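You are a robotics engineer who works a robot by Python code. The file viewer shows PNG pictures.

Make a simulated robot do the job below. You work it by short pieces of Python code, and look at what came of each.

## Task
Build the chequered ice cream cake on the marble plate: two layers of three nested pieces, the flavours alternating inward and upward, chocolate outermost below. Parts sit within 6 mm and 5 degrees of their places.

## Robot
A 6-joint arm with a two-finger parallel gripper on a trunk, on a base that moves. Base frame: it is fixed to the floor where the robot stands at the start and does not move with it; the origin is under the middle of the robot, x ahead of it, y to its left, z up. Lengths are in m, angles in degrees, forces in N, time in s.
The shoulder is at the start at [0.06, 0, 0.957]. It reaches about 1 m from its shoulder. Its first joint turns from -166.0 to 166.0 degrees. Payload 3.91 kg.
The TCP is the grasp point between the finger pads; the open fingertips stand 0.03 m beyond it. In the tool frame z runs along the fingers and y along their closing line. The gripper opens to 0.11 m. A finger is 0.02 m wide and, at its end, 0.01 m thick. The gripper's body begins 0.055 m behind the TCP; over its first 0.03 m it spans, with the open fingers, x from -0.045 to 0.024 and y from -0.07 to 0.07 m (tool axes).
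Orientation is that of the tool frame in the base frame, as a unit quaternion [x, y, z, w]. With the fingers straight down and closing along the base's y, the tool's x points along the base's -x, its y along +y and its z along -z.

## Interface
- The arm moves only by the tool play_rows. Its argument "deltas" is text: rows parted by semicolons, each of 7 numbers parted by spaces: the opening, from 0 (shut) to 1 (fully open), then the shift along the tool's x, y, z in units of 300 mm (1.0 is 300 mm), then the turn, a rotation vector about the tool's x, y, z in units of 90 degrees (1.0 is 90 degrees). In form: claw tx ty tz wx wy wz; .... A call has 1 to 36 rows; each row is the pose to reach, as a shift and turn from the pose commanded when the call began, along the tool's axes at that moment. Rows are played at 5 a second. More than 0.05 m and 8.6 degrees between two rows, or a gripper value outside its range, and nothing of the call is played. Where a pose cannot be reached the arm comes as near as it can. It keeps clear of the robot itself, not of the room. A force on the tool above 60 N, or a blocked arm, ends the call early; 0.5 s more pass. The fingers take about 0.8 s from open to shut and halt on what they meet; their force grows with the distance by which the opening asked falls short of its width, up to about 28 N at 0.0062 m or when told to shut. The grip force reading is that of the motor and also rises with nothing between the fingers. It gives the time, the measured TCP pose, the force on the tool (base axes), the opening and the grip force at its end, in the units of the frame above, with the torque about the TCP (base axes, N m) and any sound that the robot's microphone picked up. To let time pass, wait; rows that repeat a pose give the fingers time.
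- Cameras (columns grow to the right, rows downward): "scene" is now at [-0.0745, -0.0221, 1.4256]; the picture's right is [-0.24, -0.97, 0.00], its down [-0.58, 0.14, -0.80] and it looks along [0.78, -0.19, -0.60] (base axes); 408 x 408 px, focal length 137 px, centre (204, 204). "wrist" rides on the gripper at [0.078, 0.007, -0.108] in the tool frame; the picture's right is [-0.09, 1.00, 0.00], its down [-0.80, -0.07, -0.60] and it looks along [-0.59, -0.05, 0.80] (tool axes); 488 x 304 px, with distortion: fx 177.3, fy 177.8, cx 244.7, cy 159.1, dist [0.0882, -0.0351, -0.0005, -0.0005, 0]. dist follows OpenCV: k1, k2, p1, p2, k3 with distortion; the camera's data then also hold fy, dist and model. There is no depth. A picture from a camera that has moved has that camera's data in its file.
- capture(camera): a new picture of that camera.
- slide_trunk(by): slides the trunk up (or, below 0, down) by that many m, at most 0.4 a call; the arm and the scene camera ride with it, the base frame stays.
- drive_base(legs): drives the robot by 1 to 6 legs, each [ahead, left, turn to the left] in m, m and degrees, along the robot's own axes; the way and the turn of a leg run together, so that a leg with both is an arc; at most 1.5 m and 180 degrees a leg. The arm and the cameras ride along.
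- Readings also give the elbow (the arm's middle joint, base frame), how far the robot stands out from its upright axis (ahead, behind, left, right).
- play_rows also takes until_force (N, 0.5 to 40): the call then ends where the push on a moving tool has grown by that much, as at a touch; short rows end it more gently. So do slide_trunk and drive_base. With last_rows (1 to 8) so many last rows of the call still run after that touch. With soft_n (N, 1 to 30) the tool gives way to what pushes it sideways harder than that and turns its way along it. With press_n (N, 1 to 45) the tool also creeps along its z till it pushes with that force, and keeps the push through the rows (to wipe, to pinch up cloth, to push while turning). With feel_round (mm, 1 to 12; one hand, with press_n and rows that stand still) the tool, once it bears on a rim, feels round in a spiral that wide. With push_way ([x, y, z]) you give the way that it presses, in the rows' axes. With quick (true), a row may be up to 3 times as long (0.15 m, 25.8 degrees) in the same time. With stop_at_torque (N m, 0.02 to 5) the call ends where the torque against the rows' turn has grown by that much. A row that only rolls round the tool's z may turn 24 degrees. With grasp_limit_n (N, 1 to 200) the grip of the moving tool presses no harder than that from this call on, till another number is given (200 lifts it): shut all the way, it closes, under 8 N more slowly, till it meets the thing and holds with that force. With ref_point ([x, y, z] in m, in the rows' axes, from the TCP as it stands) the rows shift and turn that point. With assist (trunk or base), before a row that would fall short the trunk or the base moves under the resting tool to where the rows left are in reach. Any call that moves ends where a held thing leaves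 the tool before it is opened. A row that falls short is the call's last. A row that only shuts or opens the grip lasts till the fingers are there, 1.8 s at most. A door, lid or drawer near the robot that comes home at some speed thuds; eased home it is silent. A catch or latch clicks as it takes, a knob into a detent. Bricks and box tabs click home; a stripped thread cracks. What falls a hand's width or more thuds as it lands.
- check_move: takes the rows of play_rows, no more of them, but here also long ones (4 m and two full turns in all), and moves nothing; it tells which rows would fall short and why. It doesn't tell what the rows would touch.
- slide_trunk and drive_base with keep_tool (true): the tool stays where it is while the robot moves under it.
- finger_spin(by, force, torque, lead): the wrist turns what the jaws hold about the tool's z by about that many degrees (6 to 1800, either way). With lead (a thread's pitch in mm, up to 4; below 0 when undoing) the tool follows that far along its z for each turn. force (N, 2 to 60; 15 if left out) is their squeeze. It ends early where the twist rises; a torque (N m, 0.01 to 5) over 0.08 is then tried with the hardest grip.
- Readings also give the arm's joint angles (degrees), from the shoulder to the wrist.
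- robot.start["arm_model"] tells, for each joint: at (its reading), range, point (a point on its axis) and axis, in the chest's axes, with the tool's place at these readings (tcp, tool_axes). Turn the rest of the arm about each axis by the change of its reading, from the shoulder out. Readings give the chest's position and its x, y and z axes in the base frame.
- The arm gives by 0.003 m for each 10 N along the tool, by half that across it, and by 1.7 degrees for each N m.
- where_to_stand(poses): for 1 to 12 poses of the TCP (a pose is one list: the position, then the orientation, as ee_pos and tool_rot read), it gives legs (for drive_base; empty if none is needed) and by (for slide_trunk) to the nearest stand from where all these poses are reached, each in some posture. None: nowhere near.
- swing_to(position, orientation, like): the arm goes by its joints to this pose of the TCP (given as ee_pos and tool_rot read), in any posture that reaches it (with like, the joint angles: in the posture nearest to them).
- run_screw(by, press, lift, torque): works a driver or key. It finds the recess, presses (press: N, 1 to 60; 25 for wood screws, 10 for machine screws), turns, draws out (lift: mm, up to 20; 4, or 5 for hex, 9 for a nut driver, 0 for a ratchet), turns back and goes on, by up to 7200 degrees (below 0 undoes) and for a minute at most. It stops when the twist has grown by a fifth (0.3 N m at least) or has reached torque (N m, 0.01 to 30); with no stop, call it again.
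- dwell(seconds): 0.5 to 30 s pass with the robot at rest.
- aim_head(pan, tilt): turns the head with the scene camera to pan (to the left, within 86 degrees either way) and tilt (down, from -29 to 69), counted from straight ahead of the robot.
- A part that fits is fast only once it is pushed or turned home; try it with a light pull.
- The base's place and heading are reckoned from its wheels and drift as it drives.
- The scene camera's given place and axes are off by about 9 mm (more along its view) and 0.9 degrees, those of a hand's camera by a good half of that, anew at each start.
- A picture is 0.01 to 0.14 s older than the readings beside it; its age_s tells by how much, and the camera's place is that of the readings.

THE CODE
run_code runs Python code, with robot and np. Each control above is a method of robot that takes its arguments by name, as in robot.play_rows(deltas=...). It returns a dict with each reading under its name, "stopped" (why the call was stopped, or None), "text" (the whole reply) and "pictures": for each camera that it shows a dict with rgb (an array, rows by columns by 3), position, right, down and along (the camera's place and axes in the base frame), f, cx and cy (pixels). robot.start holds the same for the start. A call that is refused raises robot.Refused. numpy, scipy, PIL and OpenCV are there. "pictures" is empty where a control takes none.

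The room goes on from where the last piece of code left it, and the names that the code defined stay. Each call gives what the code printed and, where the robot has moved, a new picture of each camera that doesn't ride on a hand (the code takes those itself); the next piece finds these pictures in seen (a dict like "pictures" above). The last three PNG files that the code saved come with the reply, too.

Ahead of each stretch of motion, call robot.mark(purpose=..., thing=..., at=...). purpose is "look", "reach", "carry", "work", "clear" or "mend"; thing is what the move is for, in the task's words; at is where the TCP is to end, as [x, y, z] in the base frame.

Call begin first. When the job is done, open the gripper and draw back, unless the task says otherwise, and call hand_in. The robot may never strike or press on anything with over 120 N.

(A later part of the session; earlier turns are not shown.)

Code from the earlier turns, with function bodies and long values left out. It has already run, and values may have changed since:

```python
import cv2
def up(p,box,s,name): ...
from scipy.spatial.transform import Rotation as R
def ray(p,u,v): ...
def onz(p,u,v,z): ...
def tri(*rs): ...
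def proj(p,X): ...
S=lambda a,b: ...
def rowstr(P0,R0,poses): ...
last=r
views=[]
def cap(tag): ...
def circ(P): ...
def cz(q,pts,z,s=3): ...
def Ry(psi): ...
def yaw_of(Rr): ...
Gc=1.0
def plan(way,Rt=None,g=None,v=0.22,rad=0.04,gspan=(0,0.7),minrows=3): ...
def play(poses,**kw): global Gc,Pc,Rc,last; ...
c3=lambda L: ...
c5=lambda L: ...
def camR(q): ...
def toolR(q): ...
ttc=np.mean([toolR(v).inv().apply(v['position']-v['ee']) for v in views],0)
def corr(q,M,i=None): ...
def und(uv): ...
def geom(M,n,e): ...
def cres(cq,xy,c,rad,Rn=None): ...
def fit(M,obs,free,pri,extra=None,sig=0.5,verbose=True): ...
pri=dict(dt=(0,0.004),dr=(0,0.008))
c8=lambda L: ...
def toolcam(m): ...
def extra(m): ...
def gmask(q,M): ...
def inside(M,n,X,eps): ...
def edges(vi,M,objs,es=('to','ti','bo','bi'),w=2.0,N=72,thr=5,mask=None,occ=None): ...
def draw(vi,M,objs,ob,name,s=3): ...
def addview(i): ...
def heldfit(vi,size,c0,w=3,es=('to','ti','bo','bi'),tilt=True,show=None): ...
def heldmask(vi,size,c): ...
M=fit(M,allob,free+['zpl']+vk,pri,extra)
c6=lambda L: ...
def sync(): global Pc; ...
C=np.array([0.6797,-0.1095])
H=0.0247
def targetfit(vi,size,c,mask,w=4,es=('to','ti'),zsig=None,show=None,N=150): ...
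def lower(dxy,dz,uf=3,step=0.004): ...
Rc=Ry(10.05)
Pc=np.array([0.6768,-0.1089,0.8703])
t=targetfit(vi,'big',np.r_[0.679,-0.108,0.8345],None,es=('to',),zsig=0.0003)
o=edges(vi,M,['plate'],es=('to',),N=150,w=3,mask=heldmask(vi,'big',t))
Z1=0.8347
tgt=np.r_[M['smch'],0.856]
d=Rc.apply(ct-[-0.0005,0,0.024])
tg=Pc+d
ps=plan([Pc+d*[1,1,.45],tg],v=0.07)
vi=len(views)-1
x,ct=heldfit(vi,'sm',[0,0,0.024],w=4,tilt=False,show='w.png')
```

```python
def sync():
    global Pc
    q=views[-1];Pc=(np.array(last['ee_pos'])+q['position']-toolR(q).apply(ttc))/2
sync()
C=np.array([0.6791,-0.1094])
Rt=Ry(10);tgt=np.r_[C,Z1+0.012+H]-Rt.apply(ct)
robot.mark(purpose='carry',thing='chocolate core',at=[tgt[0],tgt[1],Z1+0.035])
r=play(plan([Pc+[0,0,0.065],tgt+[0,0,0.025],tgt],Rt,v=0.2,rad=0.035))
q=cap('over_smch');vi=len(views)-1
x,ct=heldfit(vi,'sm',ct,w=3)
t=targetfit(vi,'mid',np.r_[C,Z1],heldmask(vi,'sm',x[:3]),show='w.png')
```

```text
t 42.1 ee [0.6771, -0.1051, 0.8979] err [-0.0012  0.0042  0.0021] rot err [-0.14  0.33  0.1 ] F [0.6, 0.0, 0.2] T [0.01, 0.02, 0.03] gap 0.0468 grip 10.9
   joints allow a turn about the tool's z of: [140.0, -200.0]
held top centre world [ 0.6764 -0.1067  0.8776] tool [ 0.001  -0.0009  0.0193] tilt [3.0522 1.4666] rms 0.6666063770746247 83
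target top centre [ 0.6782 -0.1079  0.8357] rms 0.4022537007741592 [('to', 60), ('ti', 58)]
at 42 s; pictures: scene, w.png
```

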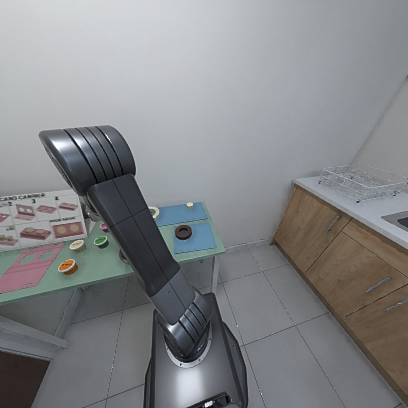

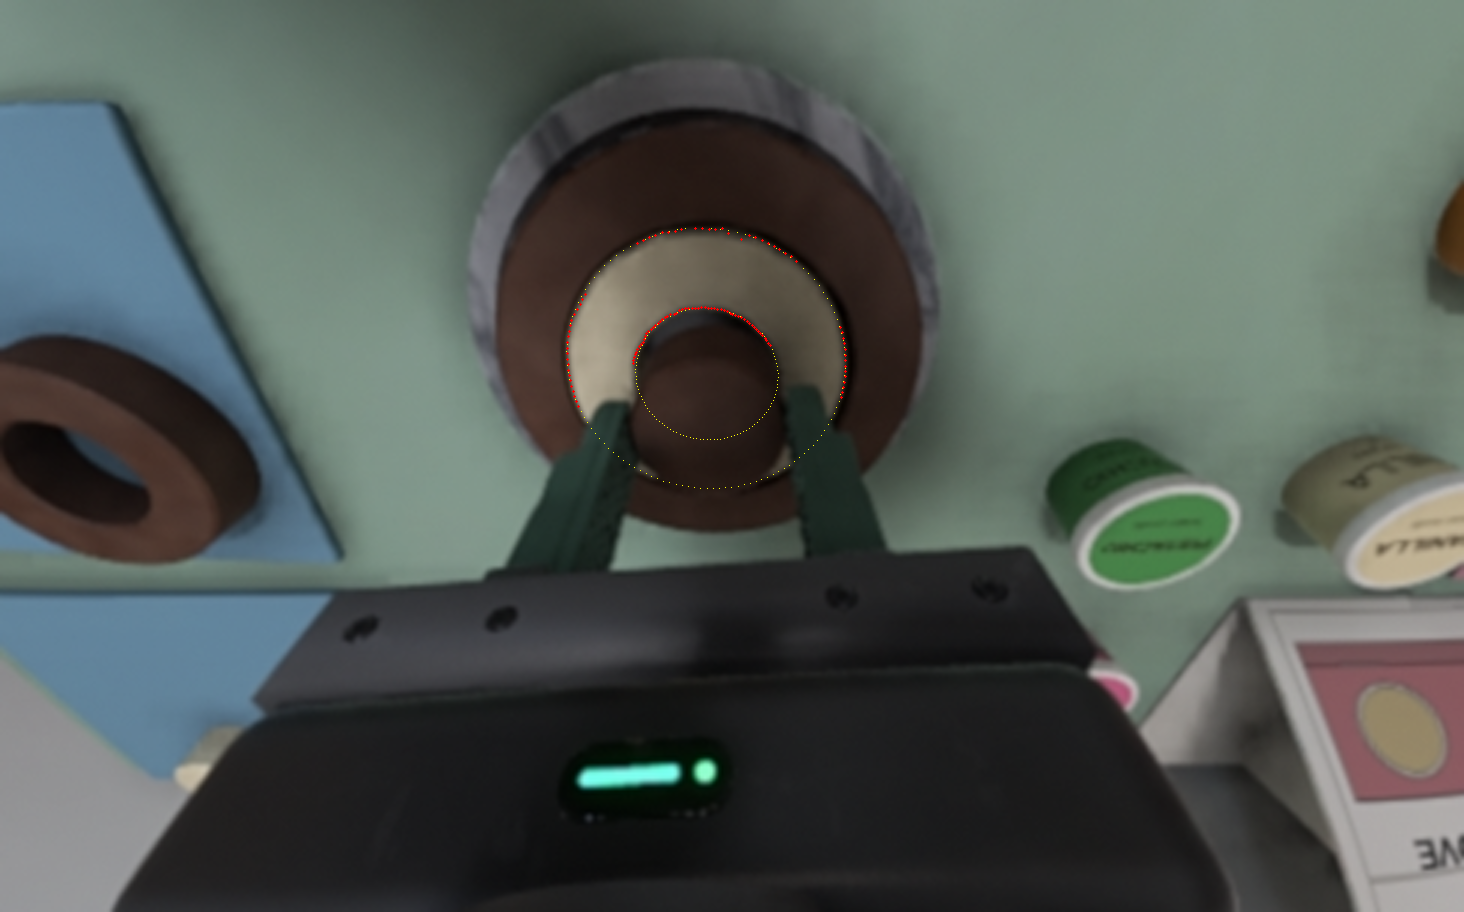

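```python
def heldworld(vi,ct):
    q=views[vi];cq=corr(q,M);return cq['position']+q['Rt'].apply(np.array(ct)-ttc-M['dt'])
ct=np.array([-0.0007,-0.0002,0.0244]);xw=heldworld(vi,ct);d=t-xw;print(xw,d)
dz=-d[2]-0.0095;print(dz)
r=lower(d[:2],dz)
q=cap('in_smch');vi=len(views)-1
xw=heldworld(vi,ct);t=targetfit(vi,'mid',t,heldmask(vi,'sm',xw));print(xw-t)
up(q,(170,60,310,190),7,'w.png')
```

```text
[ 0.6779 -0.1058  0.8724] [ 0.0004 -0.0022 -0.0368]
0.02727127380505285
clock: 44.4
ee_pos: [0.6772, -0.1095, 0.8703]
tool_rot: [-0.088, 0.996, -0.001, -0.003]
force: [0.2, -0.5, 0.2]
wrist_torque: [-0.03, 0.01, 0.01]
finger_gap: 0.0468
grip_force: 10.1
joint angles: [-36.8, 33.1, 0.0, 96.7, 0.3, 50.4, 31.9]
elbow: [0.452, -0.2279, 1.3459]
joints allow a turn about the tool's z of: [140.0, -200.0]
trunk travel left (down, up): [-0.372, 0.168]
robot x, y, heading: [0.2525, -0.3623, 5.3]
stands out: [0.5, 0.28, 0.32, 0.28]
chest position: [0.2502, -0.3621, 0.9581]
chest axes: [[0.9955, 0.0948, -0.0008], [-0.0948, 0.9955, -0.0008], [0.0007, 0.0009, 1.0]]
head pan, tilt: [-13.7, 36.8]
stopped in row 7: the force on the tool changed by as much as was asked; the commanded pose now lies on the row's line, as far along as the tool got
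target top centre [ 0.6779 -0.1084  0.8353] rms 0.16534560726033307 [('to', 83)]
[ 0.     -0.0016  0.0097]
at 44 s; pictures: scene, w.png
```

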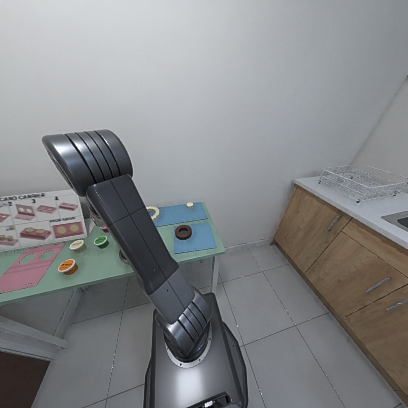

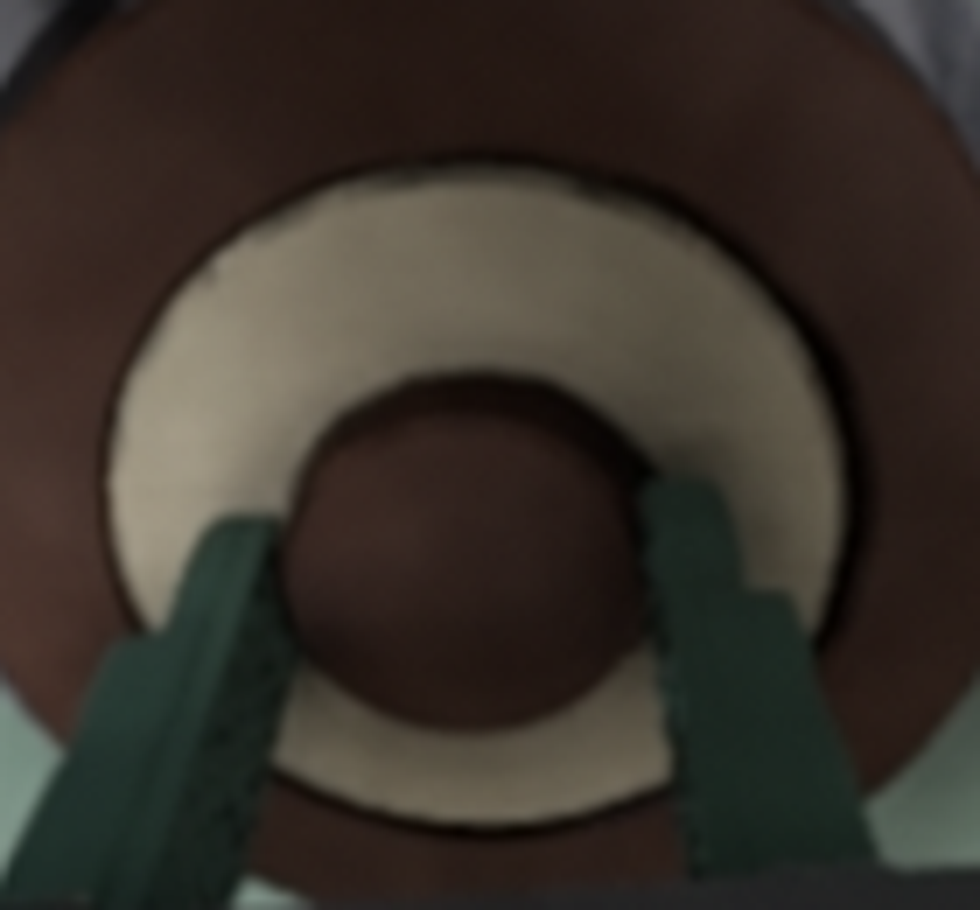

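```python
Rc=toolR(q);sync()
robot.mark(purpose='clear',thing='chocolate core',at=(Pc+[0,0,0.05]).tolist())
r=play([(0.52,Pc+[0,0,0.0012],Rc),(0.52,Pc+[0,0,0.0015],Rc)])
q=cap('rel_smch');vi=len(views)-1
t=targetfit(vi,'mid',t,None)
x,_=heldfit(vi,'sm',[-0.0007,0,0.0355],w=3,es=('to',),tilt=False)
up(q,(140,10,340,190),6,'w.png')
```

```text
t 45.3 ee [0.6784, -0.1098, 0.8712] err [ 0.0012 -0.0001 -0.0001] rot err [-0.14  0.04  0.04] F [0.2, -0.6, -0.7] T [-0.01, -0.02, 0.0] gap 0.0569 grip 0.1
   joints allow a turn about the tool's z of: [140.0, -200.0]
target top centre [ 0.679  -0.1082  0.8363] rms 0.45169307433691935 [('to', 85), ('ti', 148)]
held top centre world [ 0.6743 -0.1083  0.8446] tool [0.0042 0.0015 0.0267] tilt [-0. -0.] rms 0.5244644233493437 109
at 45 s; pictures: scene, w.png
```

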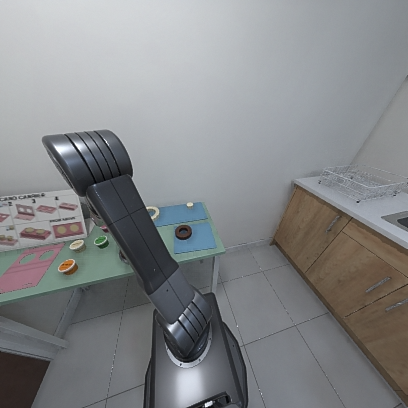

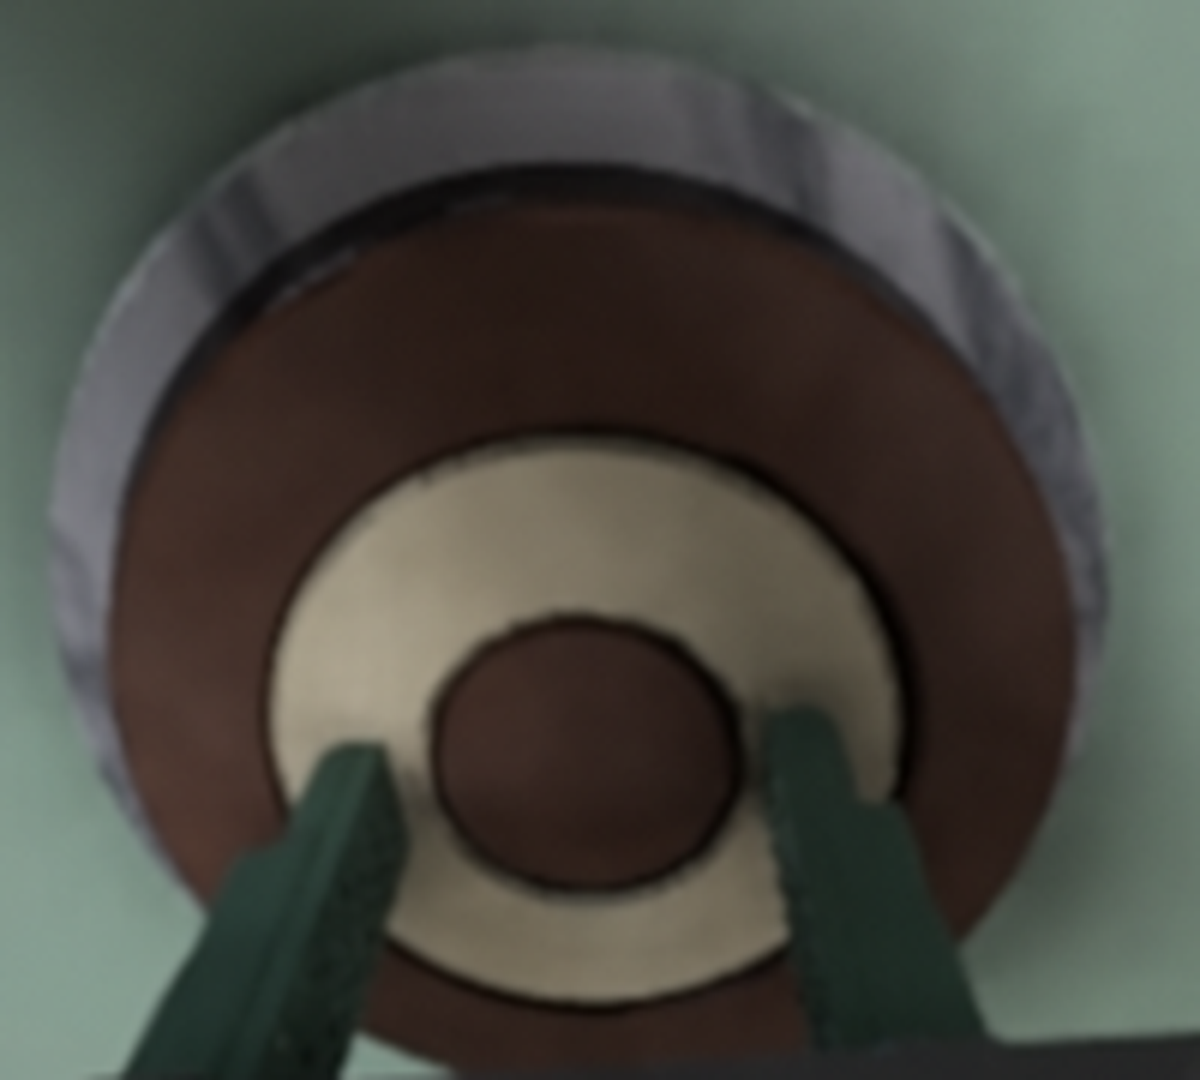

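```python
sync();Rc=toolR(q)
Rt=Ry(15);tgt=np.r_[M['bigva'],0.831]-Rt.apply([-0.001,0.0618,0.0145])
robot.mark(purpose='reach',thing='large vanilla ring',at=tgt.tolist())
r=play(plan([Pc+[0,0,0.04],tgt+[0,0,0.065],tgt+[0,0,0.037]],Rt,0.42,v=0.22,rad=0.03,gspan=(0.3,0.8)))
q=cap('pre_bigva');vi=len(views)-1
x,ct=heldfit(vi,'big',q.setdefault('Rt',toolR(q)).inv().apply(np.r_[M['bigva'],0.831]-heldworld(vi,[0,0,0])),w=4,tilt=False,show='w.png')
```

```text
t 48.3 ee [0.9554, -0.1837, 0.8823] err [-0.0007 -0.0007 -0.0002] rot err [-0.42 -0.29 -0.3 ] F [0.4, 0.3, -0.5] T [0.02, 0.01, -0.04] gap 0.0467 grip 0.0
   joints allow a turn about the tool's z of: [160.0, -170.0]
held top centre world [ 0.9408 -0.123   0.8309] tool [-0.0013  0.0639  0.0508] tilt [-0.0001  0.0002] rms 0.2522534640165758 239
at 48 s; pictures: scene, w.png
```

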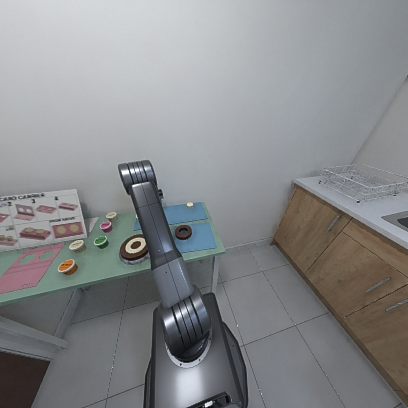

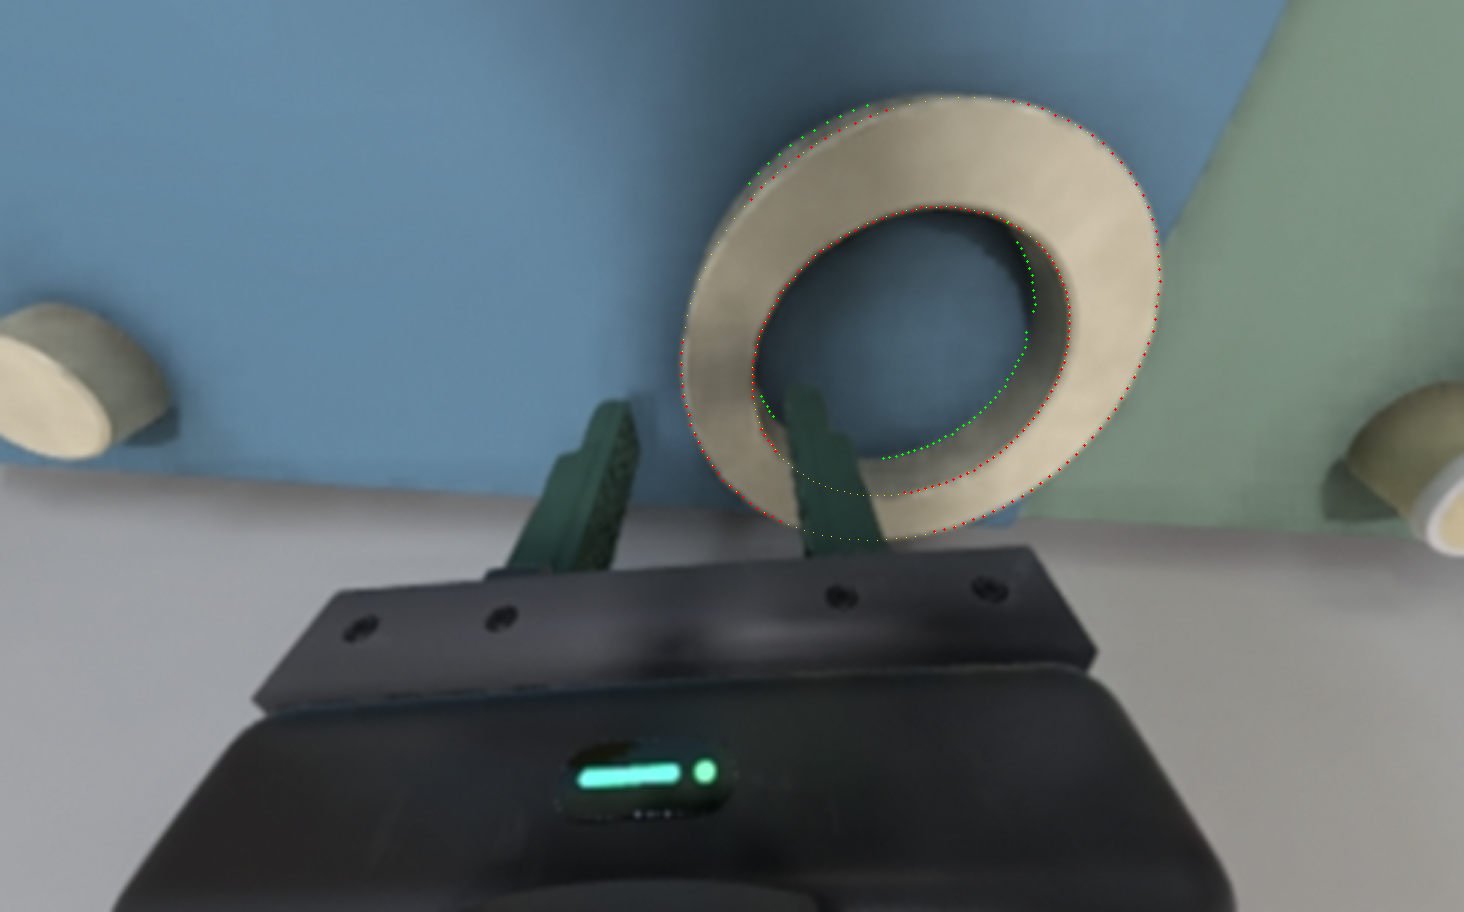

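```python
def rsync(k=0.6):
    global Rc
    Rc=R.from_rotvec(k*(toolR(views[-1])*Rc.inv()).as_rotvec())*Rc
rsync()
d=x[:3]-Rt.apply([-0.0015,0.0617,0.015])-heldworld(vi,[0,0,0]);print(d)
tg=Pc+d
ps=plan([Pc+d*[1,1,.45],tg],Rt,v=0.08)
r=play(ps+[(Gc,tg,Rt),(0,tg,Rt)],grasp_limit_n=20)
q=cap('grip_bigva');vi=len(views)-1
x,ct=heldfit(vi,'big',[-0.0015,0.0617,0.015],w=4,show='w.png')
```

```text
[-0.0001  0.0019 -0.0362]
t 51.2 ee [0.9563, -0.1815, 0.8465] err [ 0.0003 -0.0004  0.0002] rot err [ 0.08  0.24 -0.07] F [-0.2, 0.0, -1.1] T [-0.04, -0.03, 0.04] gap 0.0228 grip 19.2
   mean force: [0.13, 0.06, 0.21]
   joints allow a turn about the tool's z of: [160.0, -170.0]
held top centre world [ 0.9414 -0.1232  0.8316] tool [-0.0015  0.0611  0.0152] tilt [-0.0842  0.3526] rms 0.2400377651157608 194
at 51 s; pictures: scene, w.png
```

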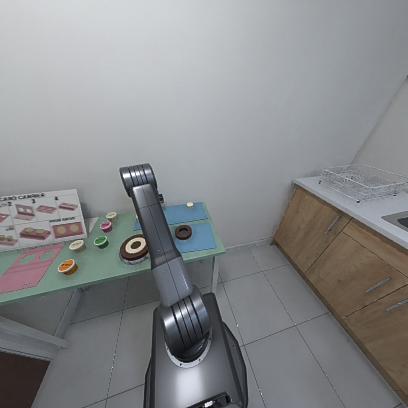

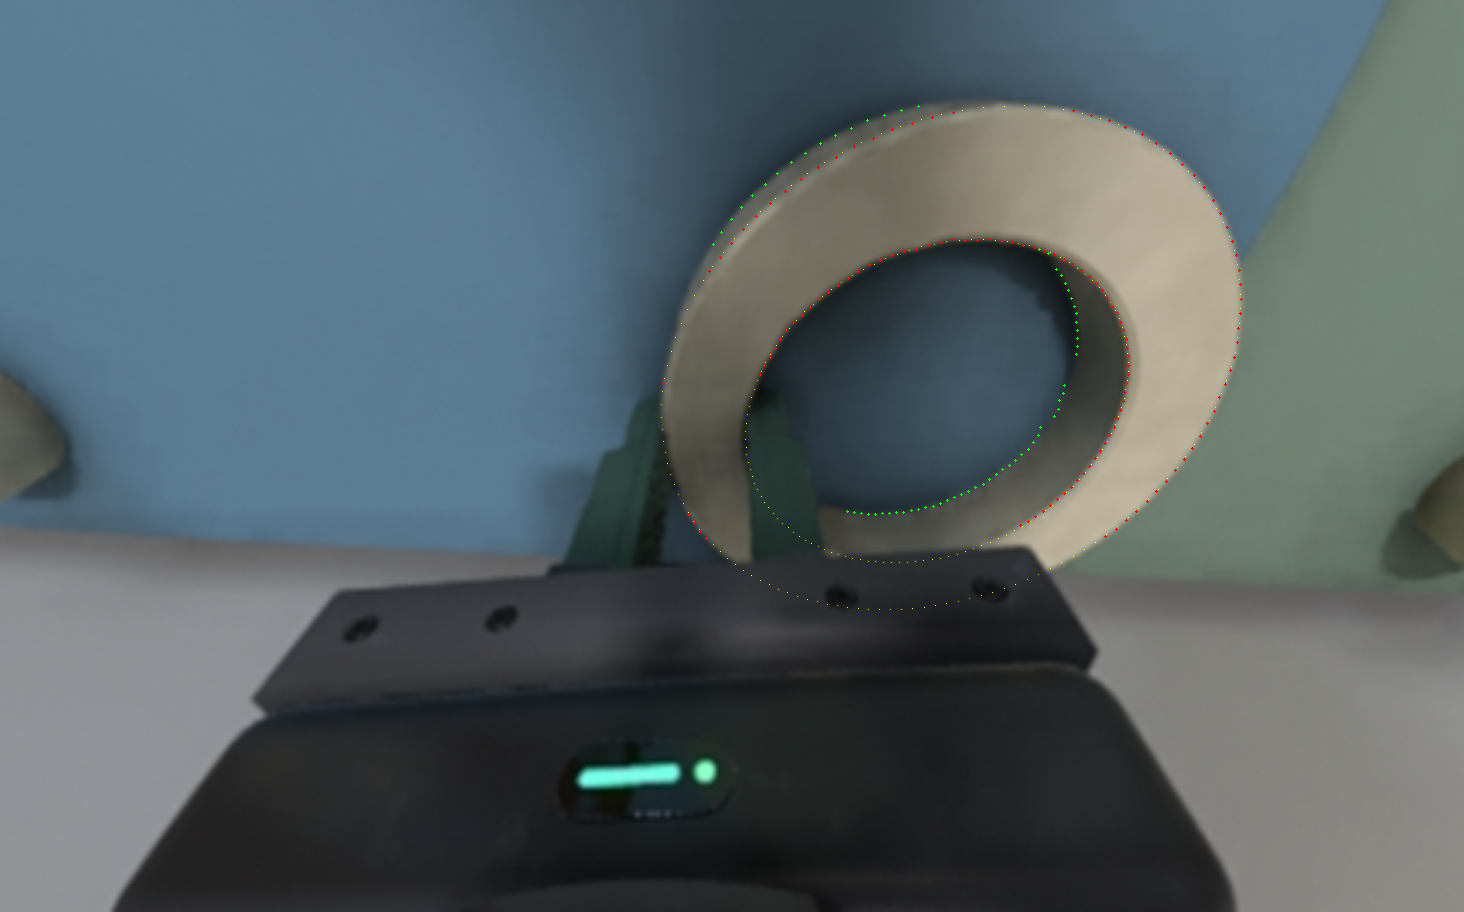

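```python
sync()
C=np.array([0.6795,-0.1083]);Z1=0.8352
Rt=Ry(15);tgt=np.r_[C,Z1+0.02+H]-Rt.apply(ct)
robot.mark(purpose='carry',thing='large vanilla ring',at=(tgt-[0,0,0.02]).tolist())
r=play(plan([Pc+[0,0,0.068],tgt+[0,0,0.02],tgt],Rt,v=0.2,rad=0.035))
q=cap('over_bigva');vi=len(views)-1
x,ct=heldfit(vi,'big',ct,w=3)
hm=heldmask(vi,'big',x[:3])
o=edges(vi,M,['plate'],es=('to',),N=150,w=3,mask=hm);m2=fit(M,o,['plate'],pri)
def ringmask(vi,size,c):
    cq=corr(views[vi],M);a=np.linspace(0,2*np.pi,60);ring=(M[size+'i'][0]-.003)*np.c_[np.cos(a),np.sin(a),0*a]
    hs=[]
    for dz in (0,H):
        m=np.zeros((304,488),np.uint8);cv2.fillPoly(m,[proj(cq,c+ring-[0,0,dz]).round().astype(np.int32)],1);hs.append(m)
    return heldmask(vi,size,c)&(1-(hs[0]&hs[1]))
t=targetfit(vi,'mid',np.r_[0.6785,-0.1085,Z1],ringmask(vi,'big',x[:3]),zsig=0.0003,show='w.png')
```

```text
t 54.4 ee [0.6944, -0.1673, 0.8964] err [0.0005 0.0004 0.0013] rot err [-0.14  0.21  0.06] F [0.6, 0.5, -1.6] T [-0.11, -0.03, 0.0] gap 0.0227 grip 19.0
   joints allow a turn about the tool's z of: [150.0, -190.0]
held top centre world [ 0.677  -0.1081  0.8781] tool [-0.0015  0.0611  0.0159] tilt [-0.0868  0.4079] rms 0.42505430405382605 197
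plate [ 0.6793 -0.1084] +- [0.0001 0.0002]
rms px 0.8211156026105794
target top centre [ 0.6766 -0.1079  0.8343] rms 0.3450258185094532 [('to', 63), ('ti', 146)]
at 54 s; pictures: scene, w.png
```

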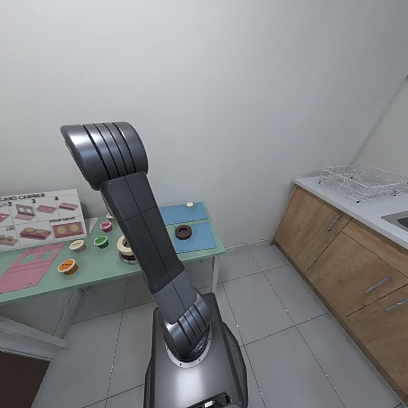

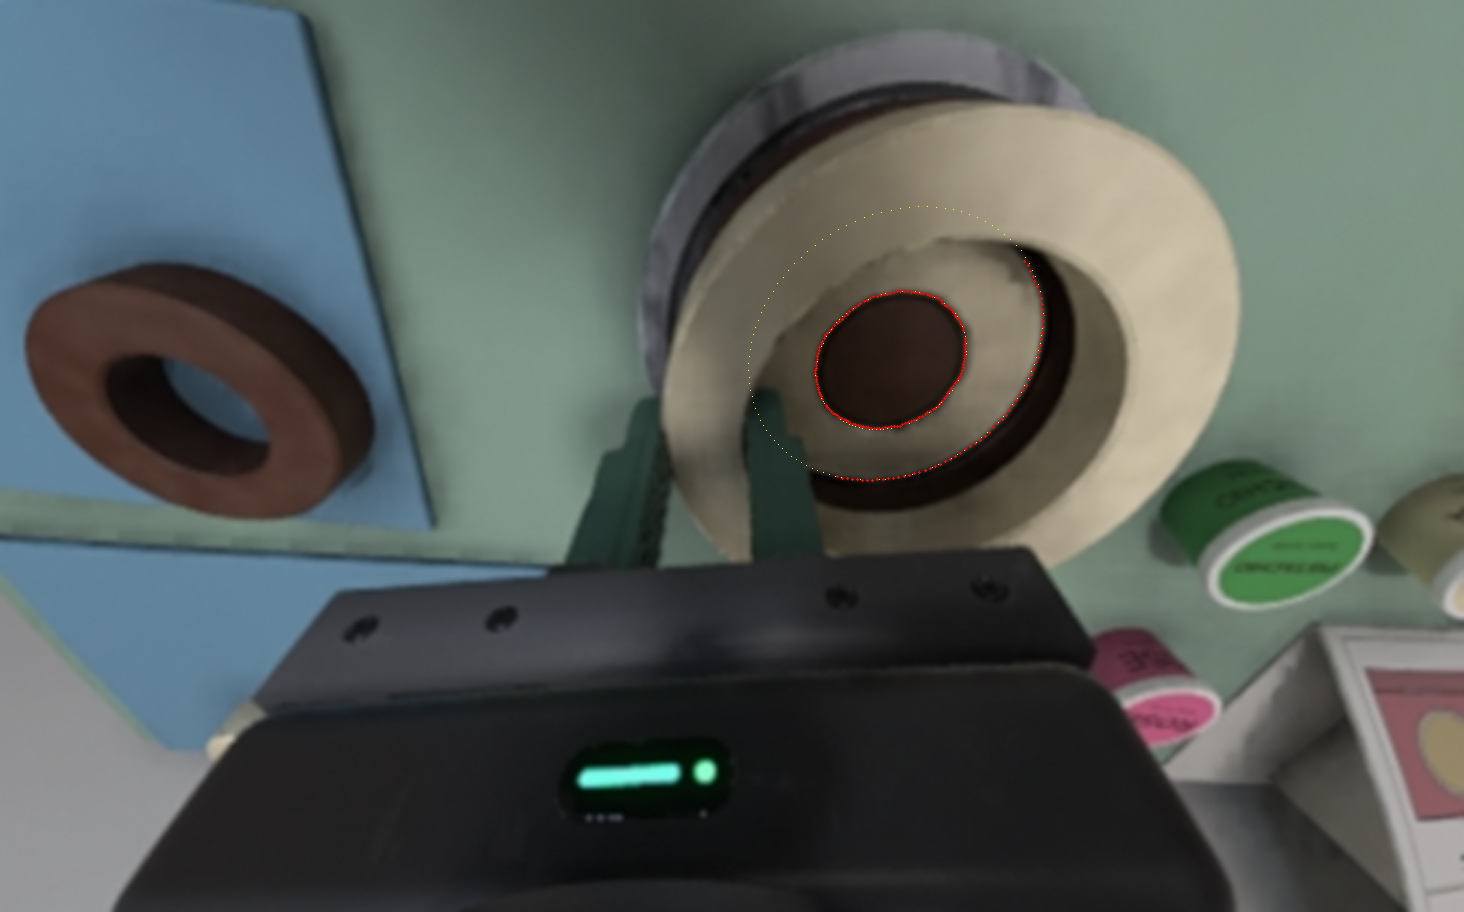

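```python
d=np.array([0.0007,0.0005,0])
ps=[(0,Pc+d*min(1,(i+1)/2)+[0,0,-z],Rc) for i,z in enumerate([.004,.008,.012,.015,.0175,.0195,.021,.0225])]
r=play(ps,until_force=3)
q=cap('set_bigva');vi=len(views)-1
x,ct=heldfit(vi,'big',ct,w=3)
t=targetfit(vi,'mid',np.r_[0.6775,-0.1085,Z1],ringmask(vi,'big',x[:3]),zsig=0.0003,es=('ti',),show='w.png')
```

```text
clock: 56.2
ee_pos: [0.6929, -0.1676, 0.8783]
tool_rot: [-0.131, 0.991, 0.0, -0.001]
force: [0.4, -0.3, -1.7]
wrist_torque: [-0.05, -0.03, -0.01]
finger_gap: 0.0227
grip_force: 18.6
joint angles: [-29.5, 30.7, 0.0, 98.9, 0.1, 50.5, 19.8]
elbow: [0.4533, -0.2544, 1.3526]
joints allow a turn about the tool's z of: [150.0, -190.0]
trunk travel left (down, up): [-0.372, 0.168]
robot x, y, heading: [0.2525, -0.3623, 5.3]
stands out: [0.509, 0.28, 0.28, 0.28]
chest position: [0.2511, -0.362, 0.9574]
chest axes: [[0.9955, 0.0948, -0.0008], [-0.0948, 0.9955, -0.0007], [0.0007, 0.0008, 1.0]]
head pan, tilt: [-13.7, 36.8]
stopped in row 7: the force on the tool changed by as much as was asked; the commanded pose now lies on the row's line, as far along as the tool got
held top centre world [ 0.6799 -0.1074  0.8634] tool [-0.0015  0.0611  0.0155] tilt [0.0126 0.4295] rms 0.3973053842722994 193
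target top centre [ 0.6792 -0.1077  0.835 ] rms 0.2255163746351014 [('ti', 150)]
at 56 s; pictures: scene, w.png
```

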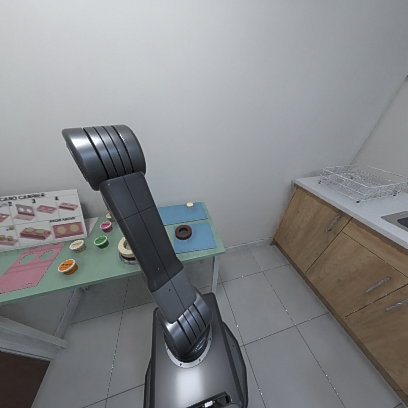

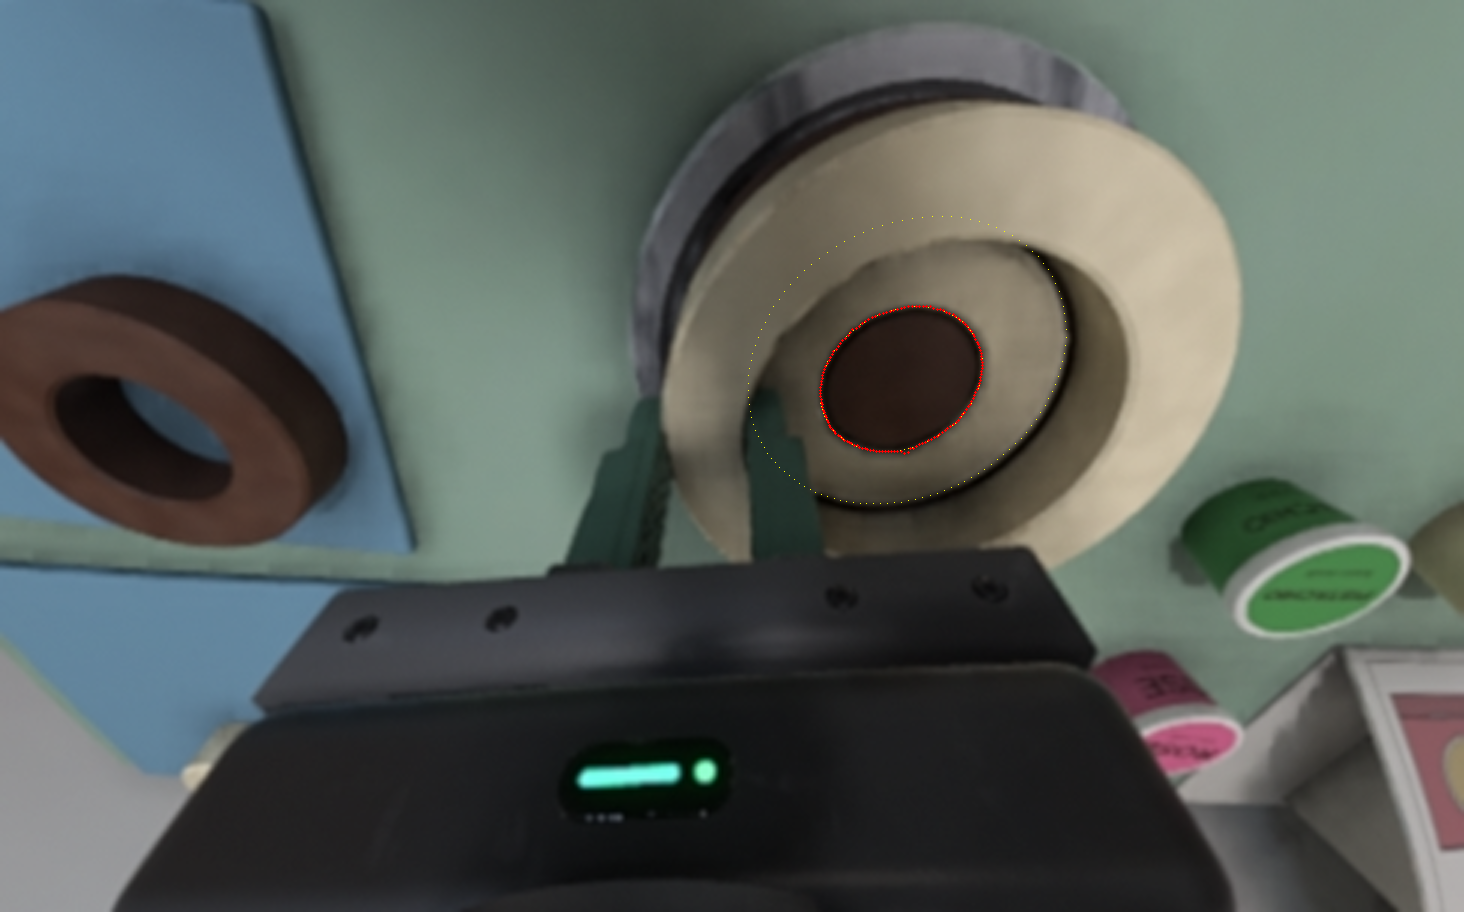

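```python
Rc=Ry(15);sync()
P=Pc+[0,0,-0.002]
r=play([(0,P,Rc),(0,P,Rc),(0.36,P,Rc)])
q=cap('rel_bigva');vi=len(views)-1
x,ct=heldfit(vi,'big',ct,w=3,es=('to','ti','bo'))
t=targetfit(vi,'mid',np.r_[0.6785,-0.1085,Z1],ringmask(vi,'big',x[:3]),es=('ti','to'))
```

```text
t 57.3 ee [0.6938, -0.167, 0.8768] err [0.0003 0.0002 0.0002] rot err [-0.14  0.21  0.06] F [-0.2, 0.9, 0.3] T [-0.02, -0.04, 0.0] gap 0.0398 grip 0.1
   mean force: [-0.05, 0.23, 1.24]
   joints allow a turn about the tool's z of: [150.0, -190.0]
held top centre world [ 0.6794 -0.1087  0.8639] tool [-0.0017  0.0611  0.0134] tilt [0.107  0.3042] rms 0.46563225930437435 169
target top centre [ 0.6781 -0.1088  0.8362] rms 0.41657362278203947 [('to', 47), ('ti', 117)]
at 57 s; pictures: scene, w.png
```

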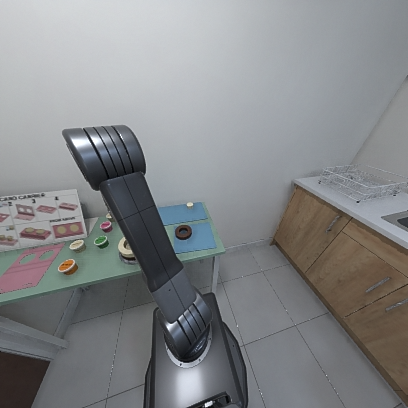

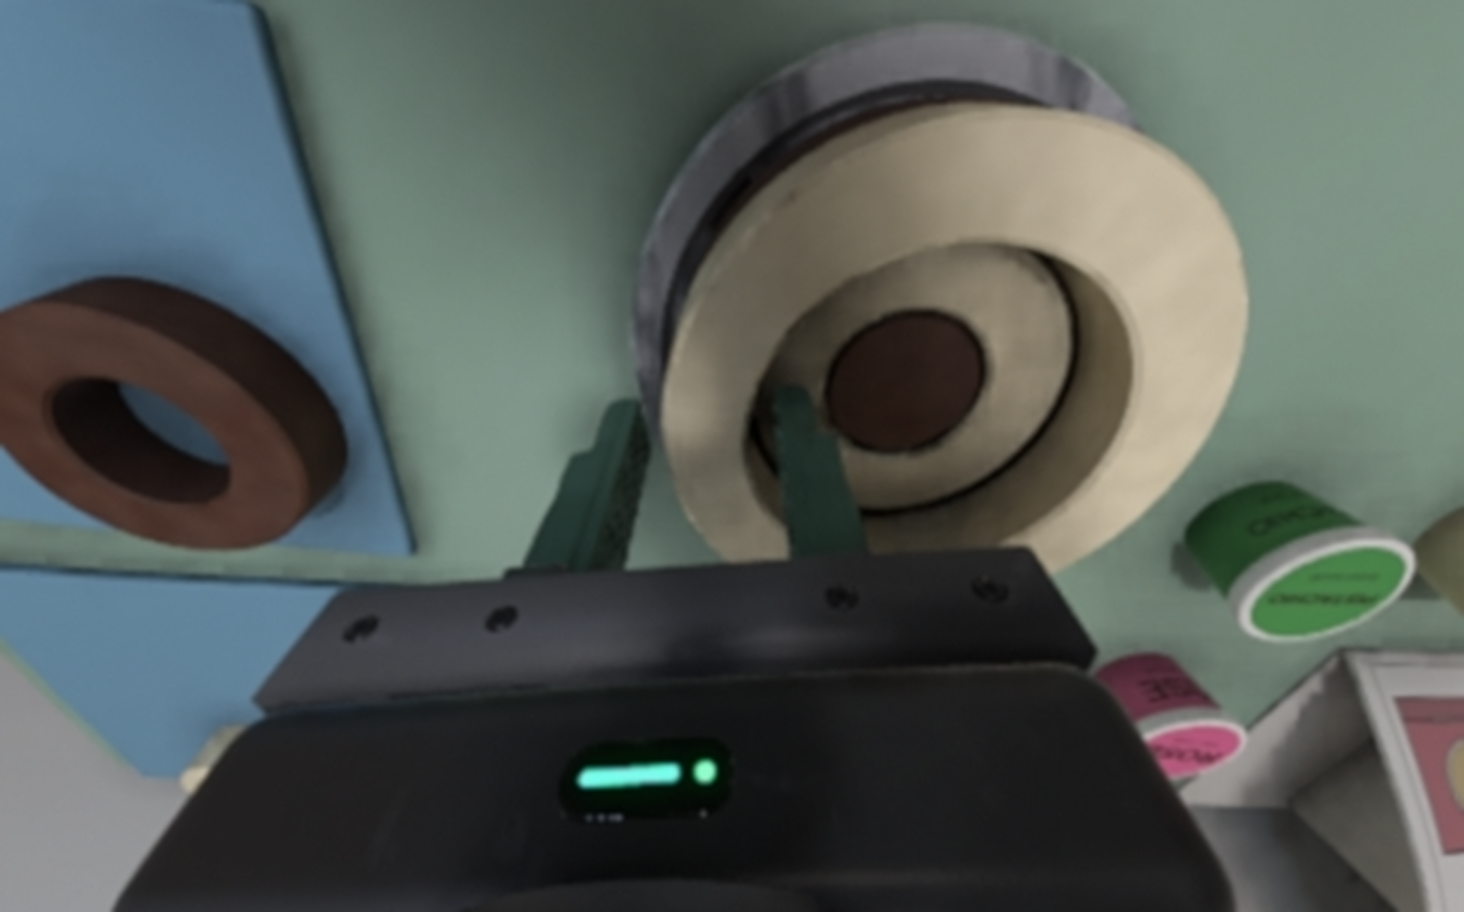

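```python
sync();rsync()
robot.mark(purpose='reach',thing='middle chocolate ring',at=[0.747,-0.3545,0.855])
Rt=Ry(2);tgt=np.r_[0.747,-0.3545,0.855]
r=play(plan([Pc+[0,0,0.062],tgt+[0,0,0.072],tgt+[0,0,0.027]],Rt,1.0,v=0.2,rad=0.028,gspan=(0.4,0.8)))
q=cap('pre_midch');vi=len(views)-1
x,ct=heldfit(vi,'mid',q.setdefault('Rt',toolR(q)).inv().apply(np.r_[M['midch'],0.8315]-heldworld(vi,[0,0,0])),w=4,tilt=False,show='w.png')
```

```text
t 60.2 ee [0.7467, -0.355, 0.8812] err [-0.0003 -0.0005 -0.0008] rot err [-0.    0.    0.41] F [0.8, 0.7, 0.5] T [-0.01, -0.02, -0.03] gap 0.1099 grip 0.0
   joints allow a turn about the tool's z of: [160.0, -180.0]
held top centre world [ 0.7456 -0.354   0.8304] tool [0.0001 0.0005 0.0508] tilt [-0.     -0.0001] rms 0.3288351199975627 285
at 60 s; pictures: scene, w.png
```

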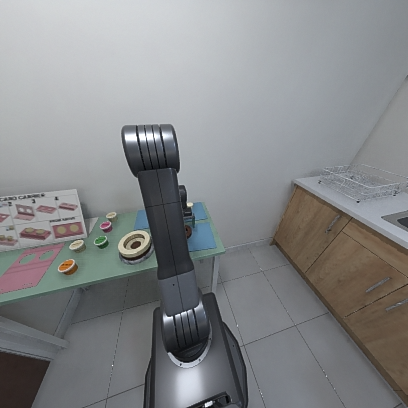

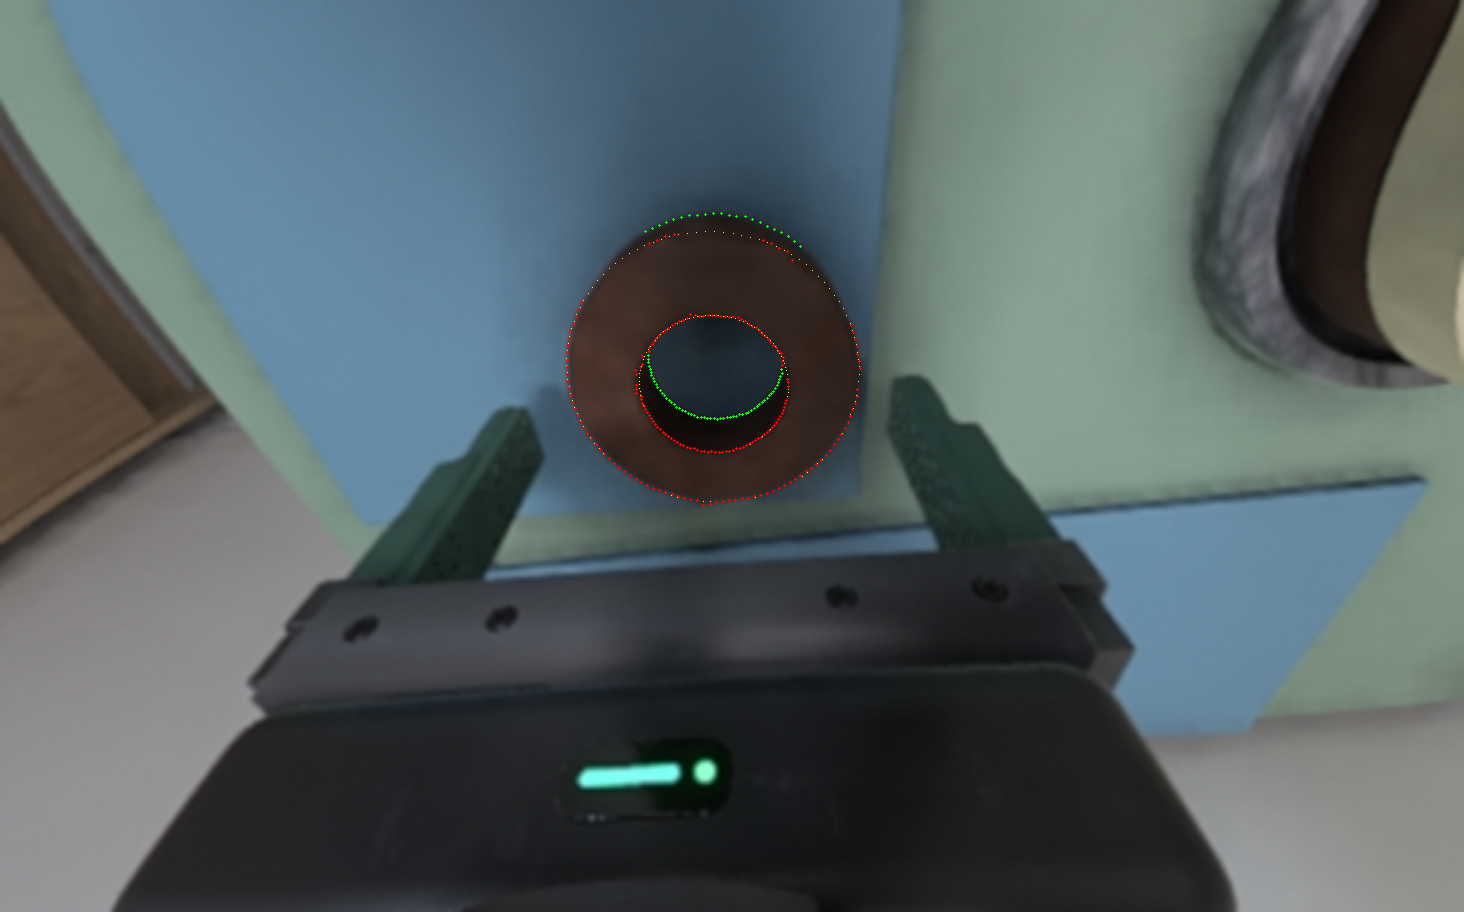

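```python
d=Rc.apply(ct-[-0.0008,0,0.0235]);print(d)
tg=Pc+d
ps=plan([Pc+d*[1,1,.45],tg],v=0.07)
r=play(ps+[(1,tg,Rc),(0,tg,Rc)],grasp_limit_n=15)
q=cap('grip_midch');vi=len(views)-1
x,ct=heldfit(vi,'mid',[-0.001,0,0.0235],w=4,show='w.png');ctg=ct.copy()
```

```text
[-0.0009  0.0005 -0.0273]
t 62.3 ee [0.7469, -0.354, 0.8534] err [ 0.0008  0.     -0.0013] rot err [-0.11 -0.12  0.29] F [0.8, -0.2, -0.6] T [0.01, -0.01, -0.02] gap 0.0973 grip 13.9
   mean force: [0.05, 0.16, 0.09]
   joints allow a turn about the tool's z of: [160.0, -180.0]
held top centre world [ 0.7472 -0.355   0.8308] tool [ 0.0003 -0.0003  0.0231] tilt [-0.0384 -0.3468] rms 0.3899142890936423 264
at 62 s; pictures: scene, w.png
```

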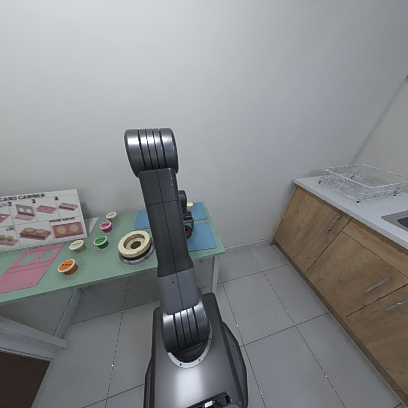

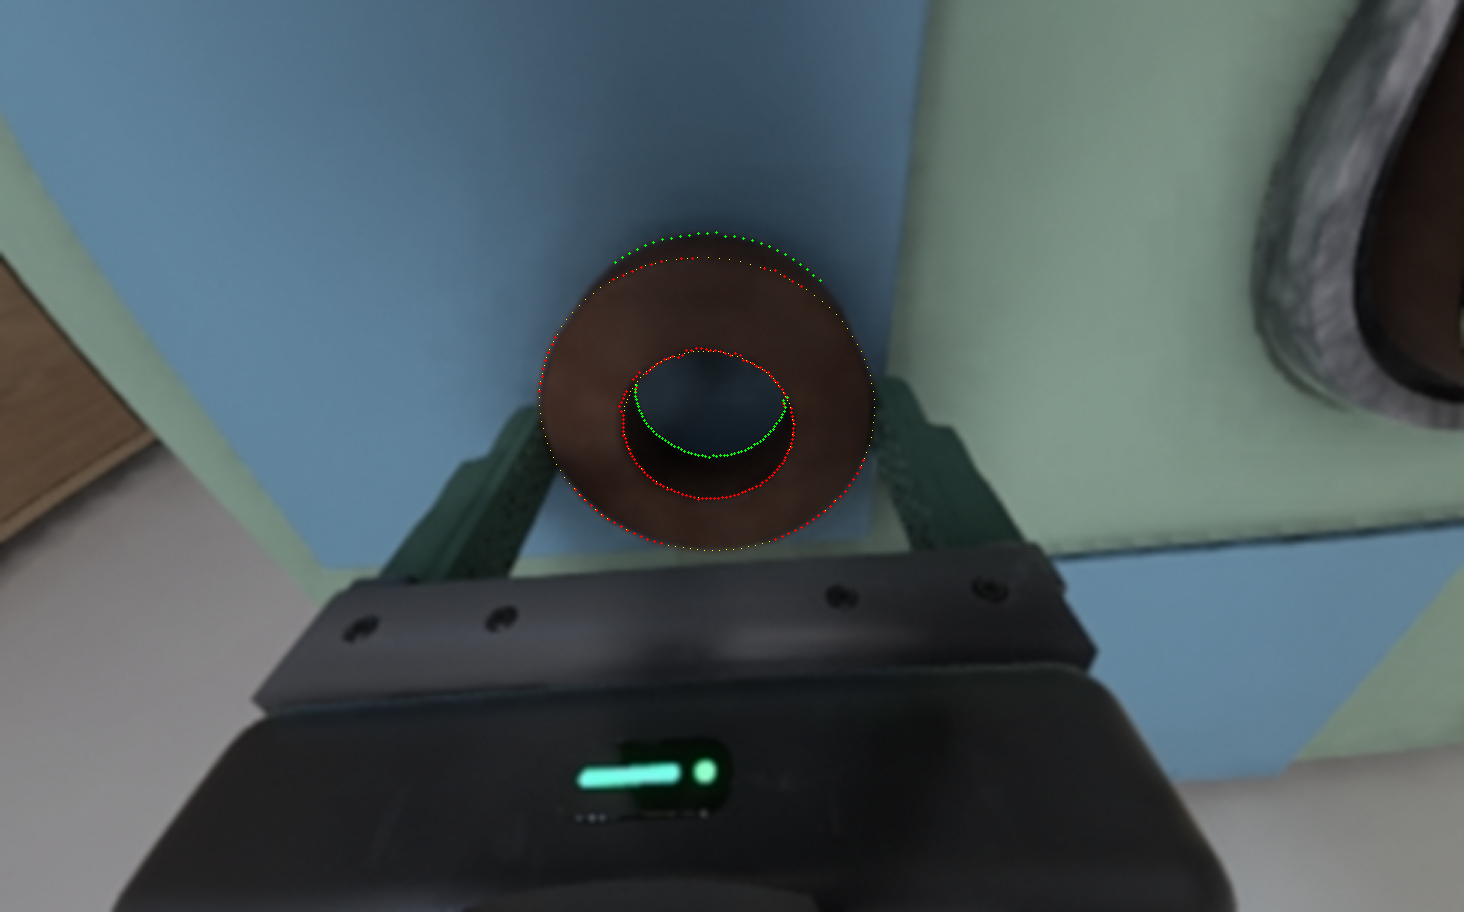

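```python
sync()
C=np.array([0.6795,-0.1082]);Z2=0.8632
Rt=Ry(10);tgt=np.r_[C,Z2+0.012+0.027]-Rt.apply(ct)
robot.mark(purpose='carry',thing='middle chocolate ring',at=[tgt[0],tgt[1],Z2+0.037])
r=play(plan([Pc+[0,0,0.092],tgt+[0,0,0.022],tgt],Rt,v=0.2,rad=0.04))
q=cap('over_midch');vi=len(views)-1
x,ct=heldfit(vi,'mid',ct,w=3)
t=targetfit(vi,'big',np.r_[C,Z2],heldmask(vi,'mid',x[:3]),show='w.png')
print(heldworld(vi,ctg))
```

```text
t 65.5 ee [0.6787, -0.1063, 0.9256] err [-0.0011  0.0016  0.0003] rot err [ 0.1   0.12 -0.02] F [-0.6, -0.3, -0.8] T [-0.01, 0.0, 0.01] gap 0.0973 grip 13.3
   joints allow a turn about the tool's z of: [140.0, -200.0]
held top centre world [ 0.6779 -0.108   0.9033] tool [ 0.0003 -0.0002  0.0227] tilt [-0.0655  1.098 ] rms 0.51498114578364 202
target top centre [ 0.6787 -0.1093  0.8635] rms 0.40693567072929093 [('to', 50), ('ti', 37)]
[ 0.678  -0.1081  0.9029]
at 66 s; pictures: scene, w.png
```

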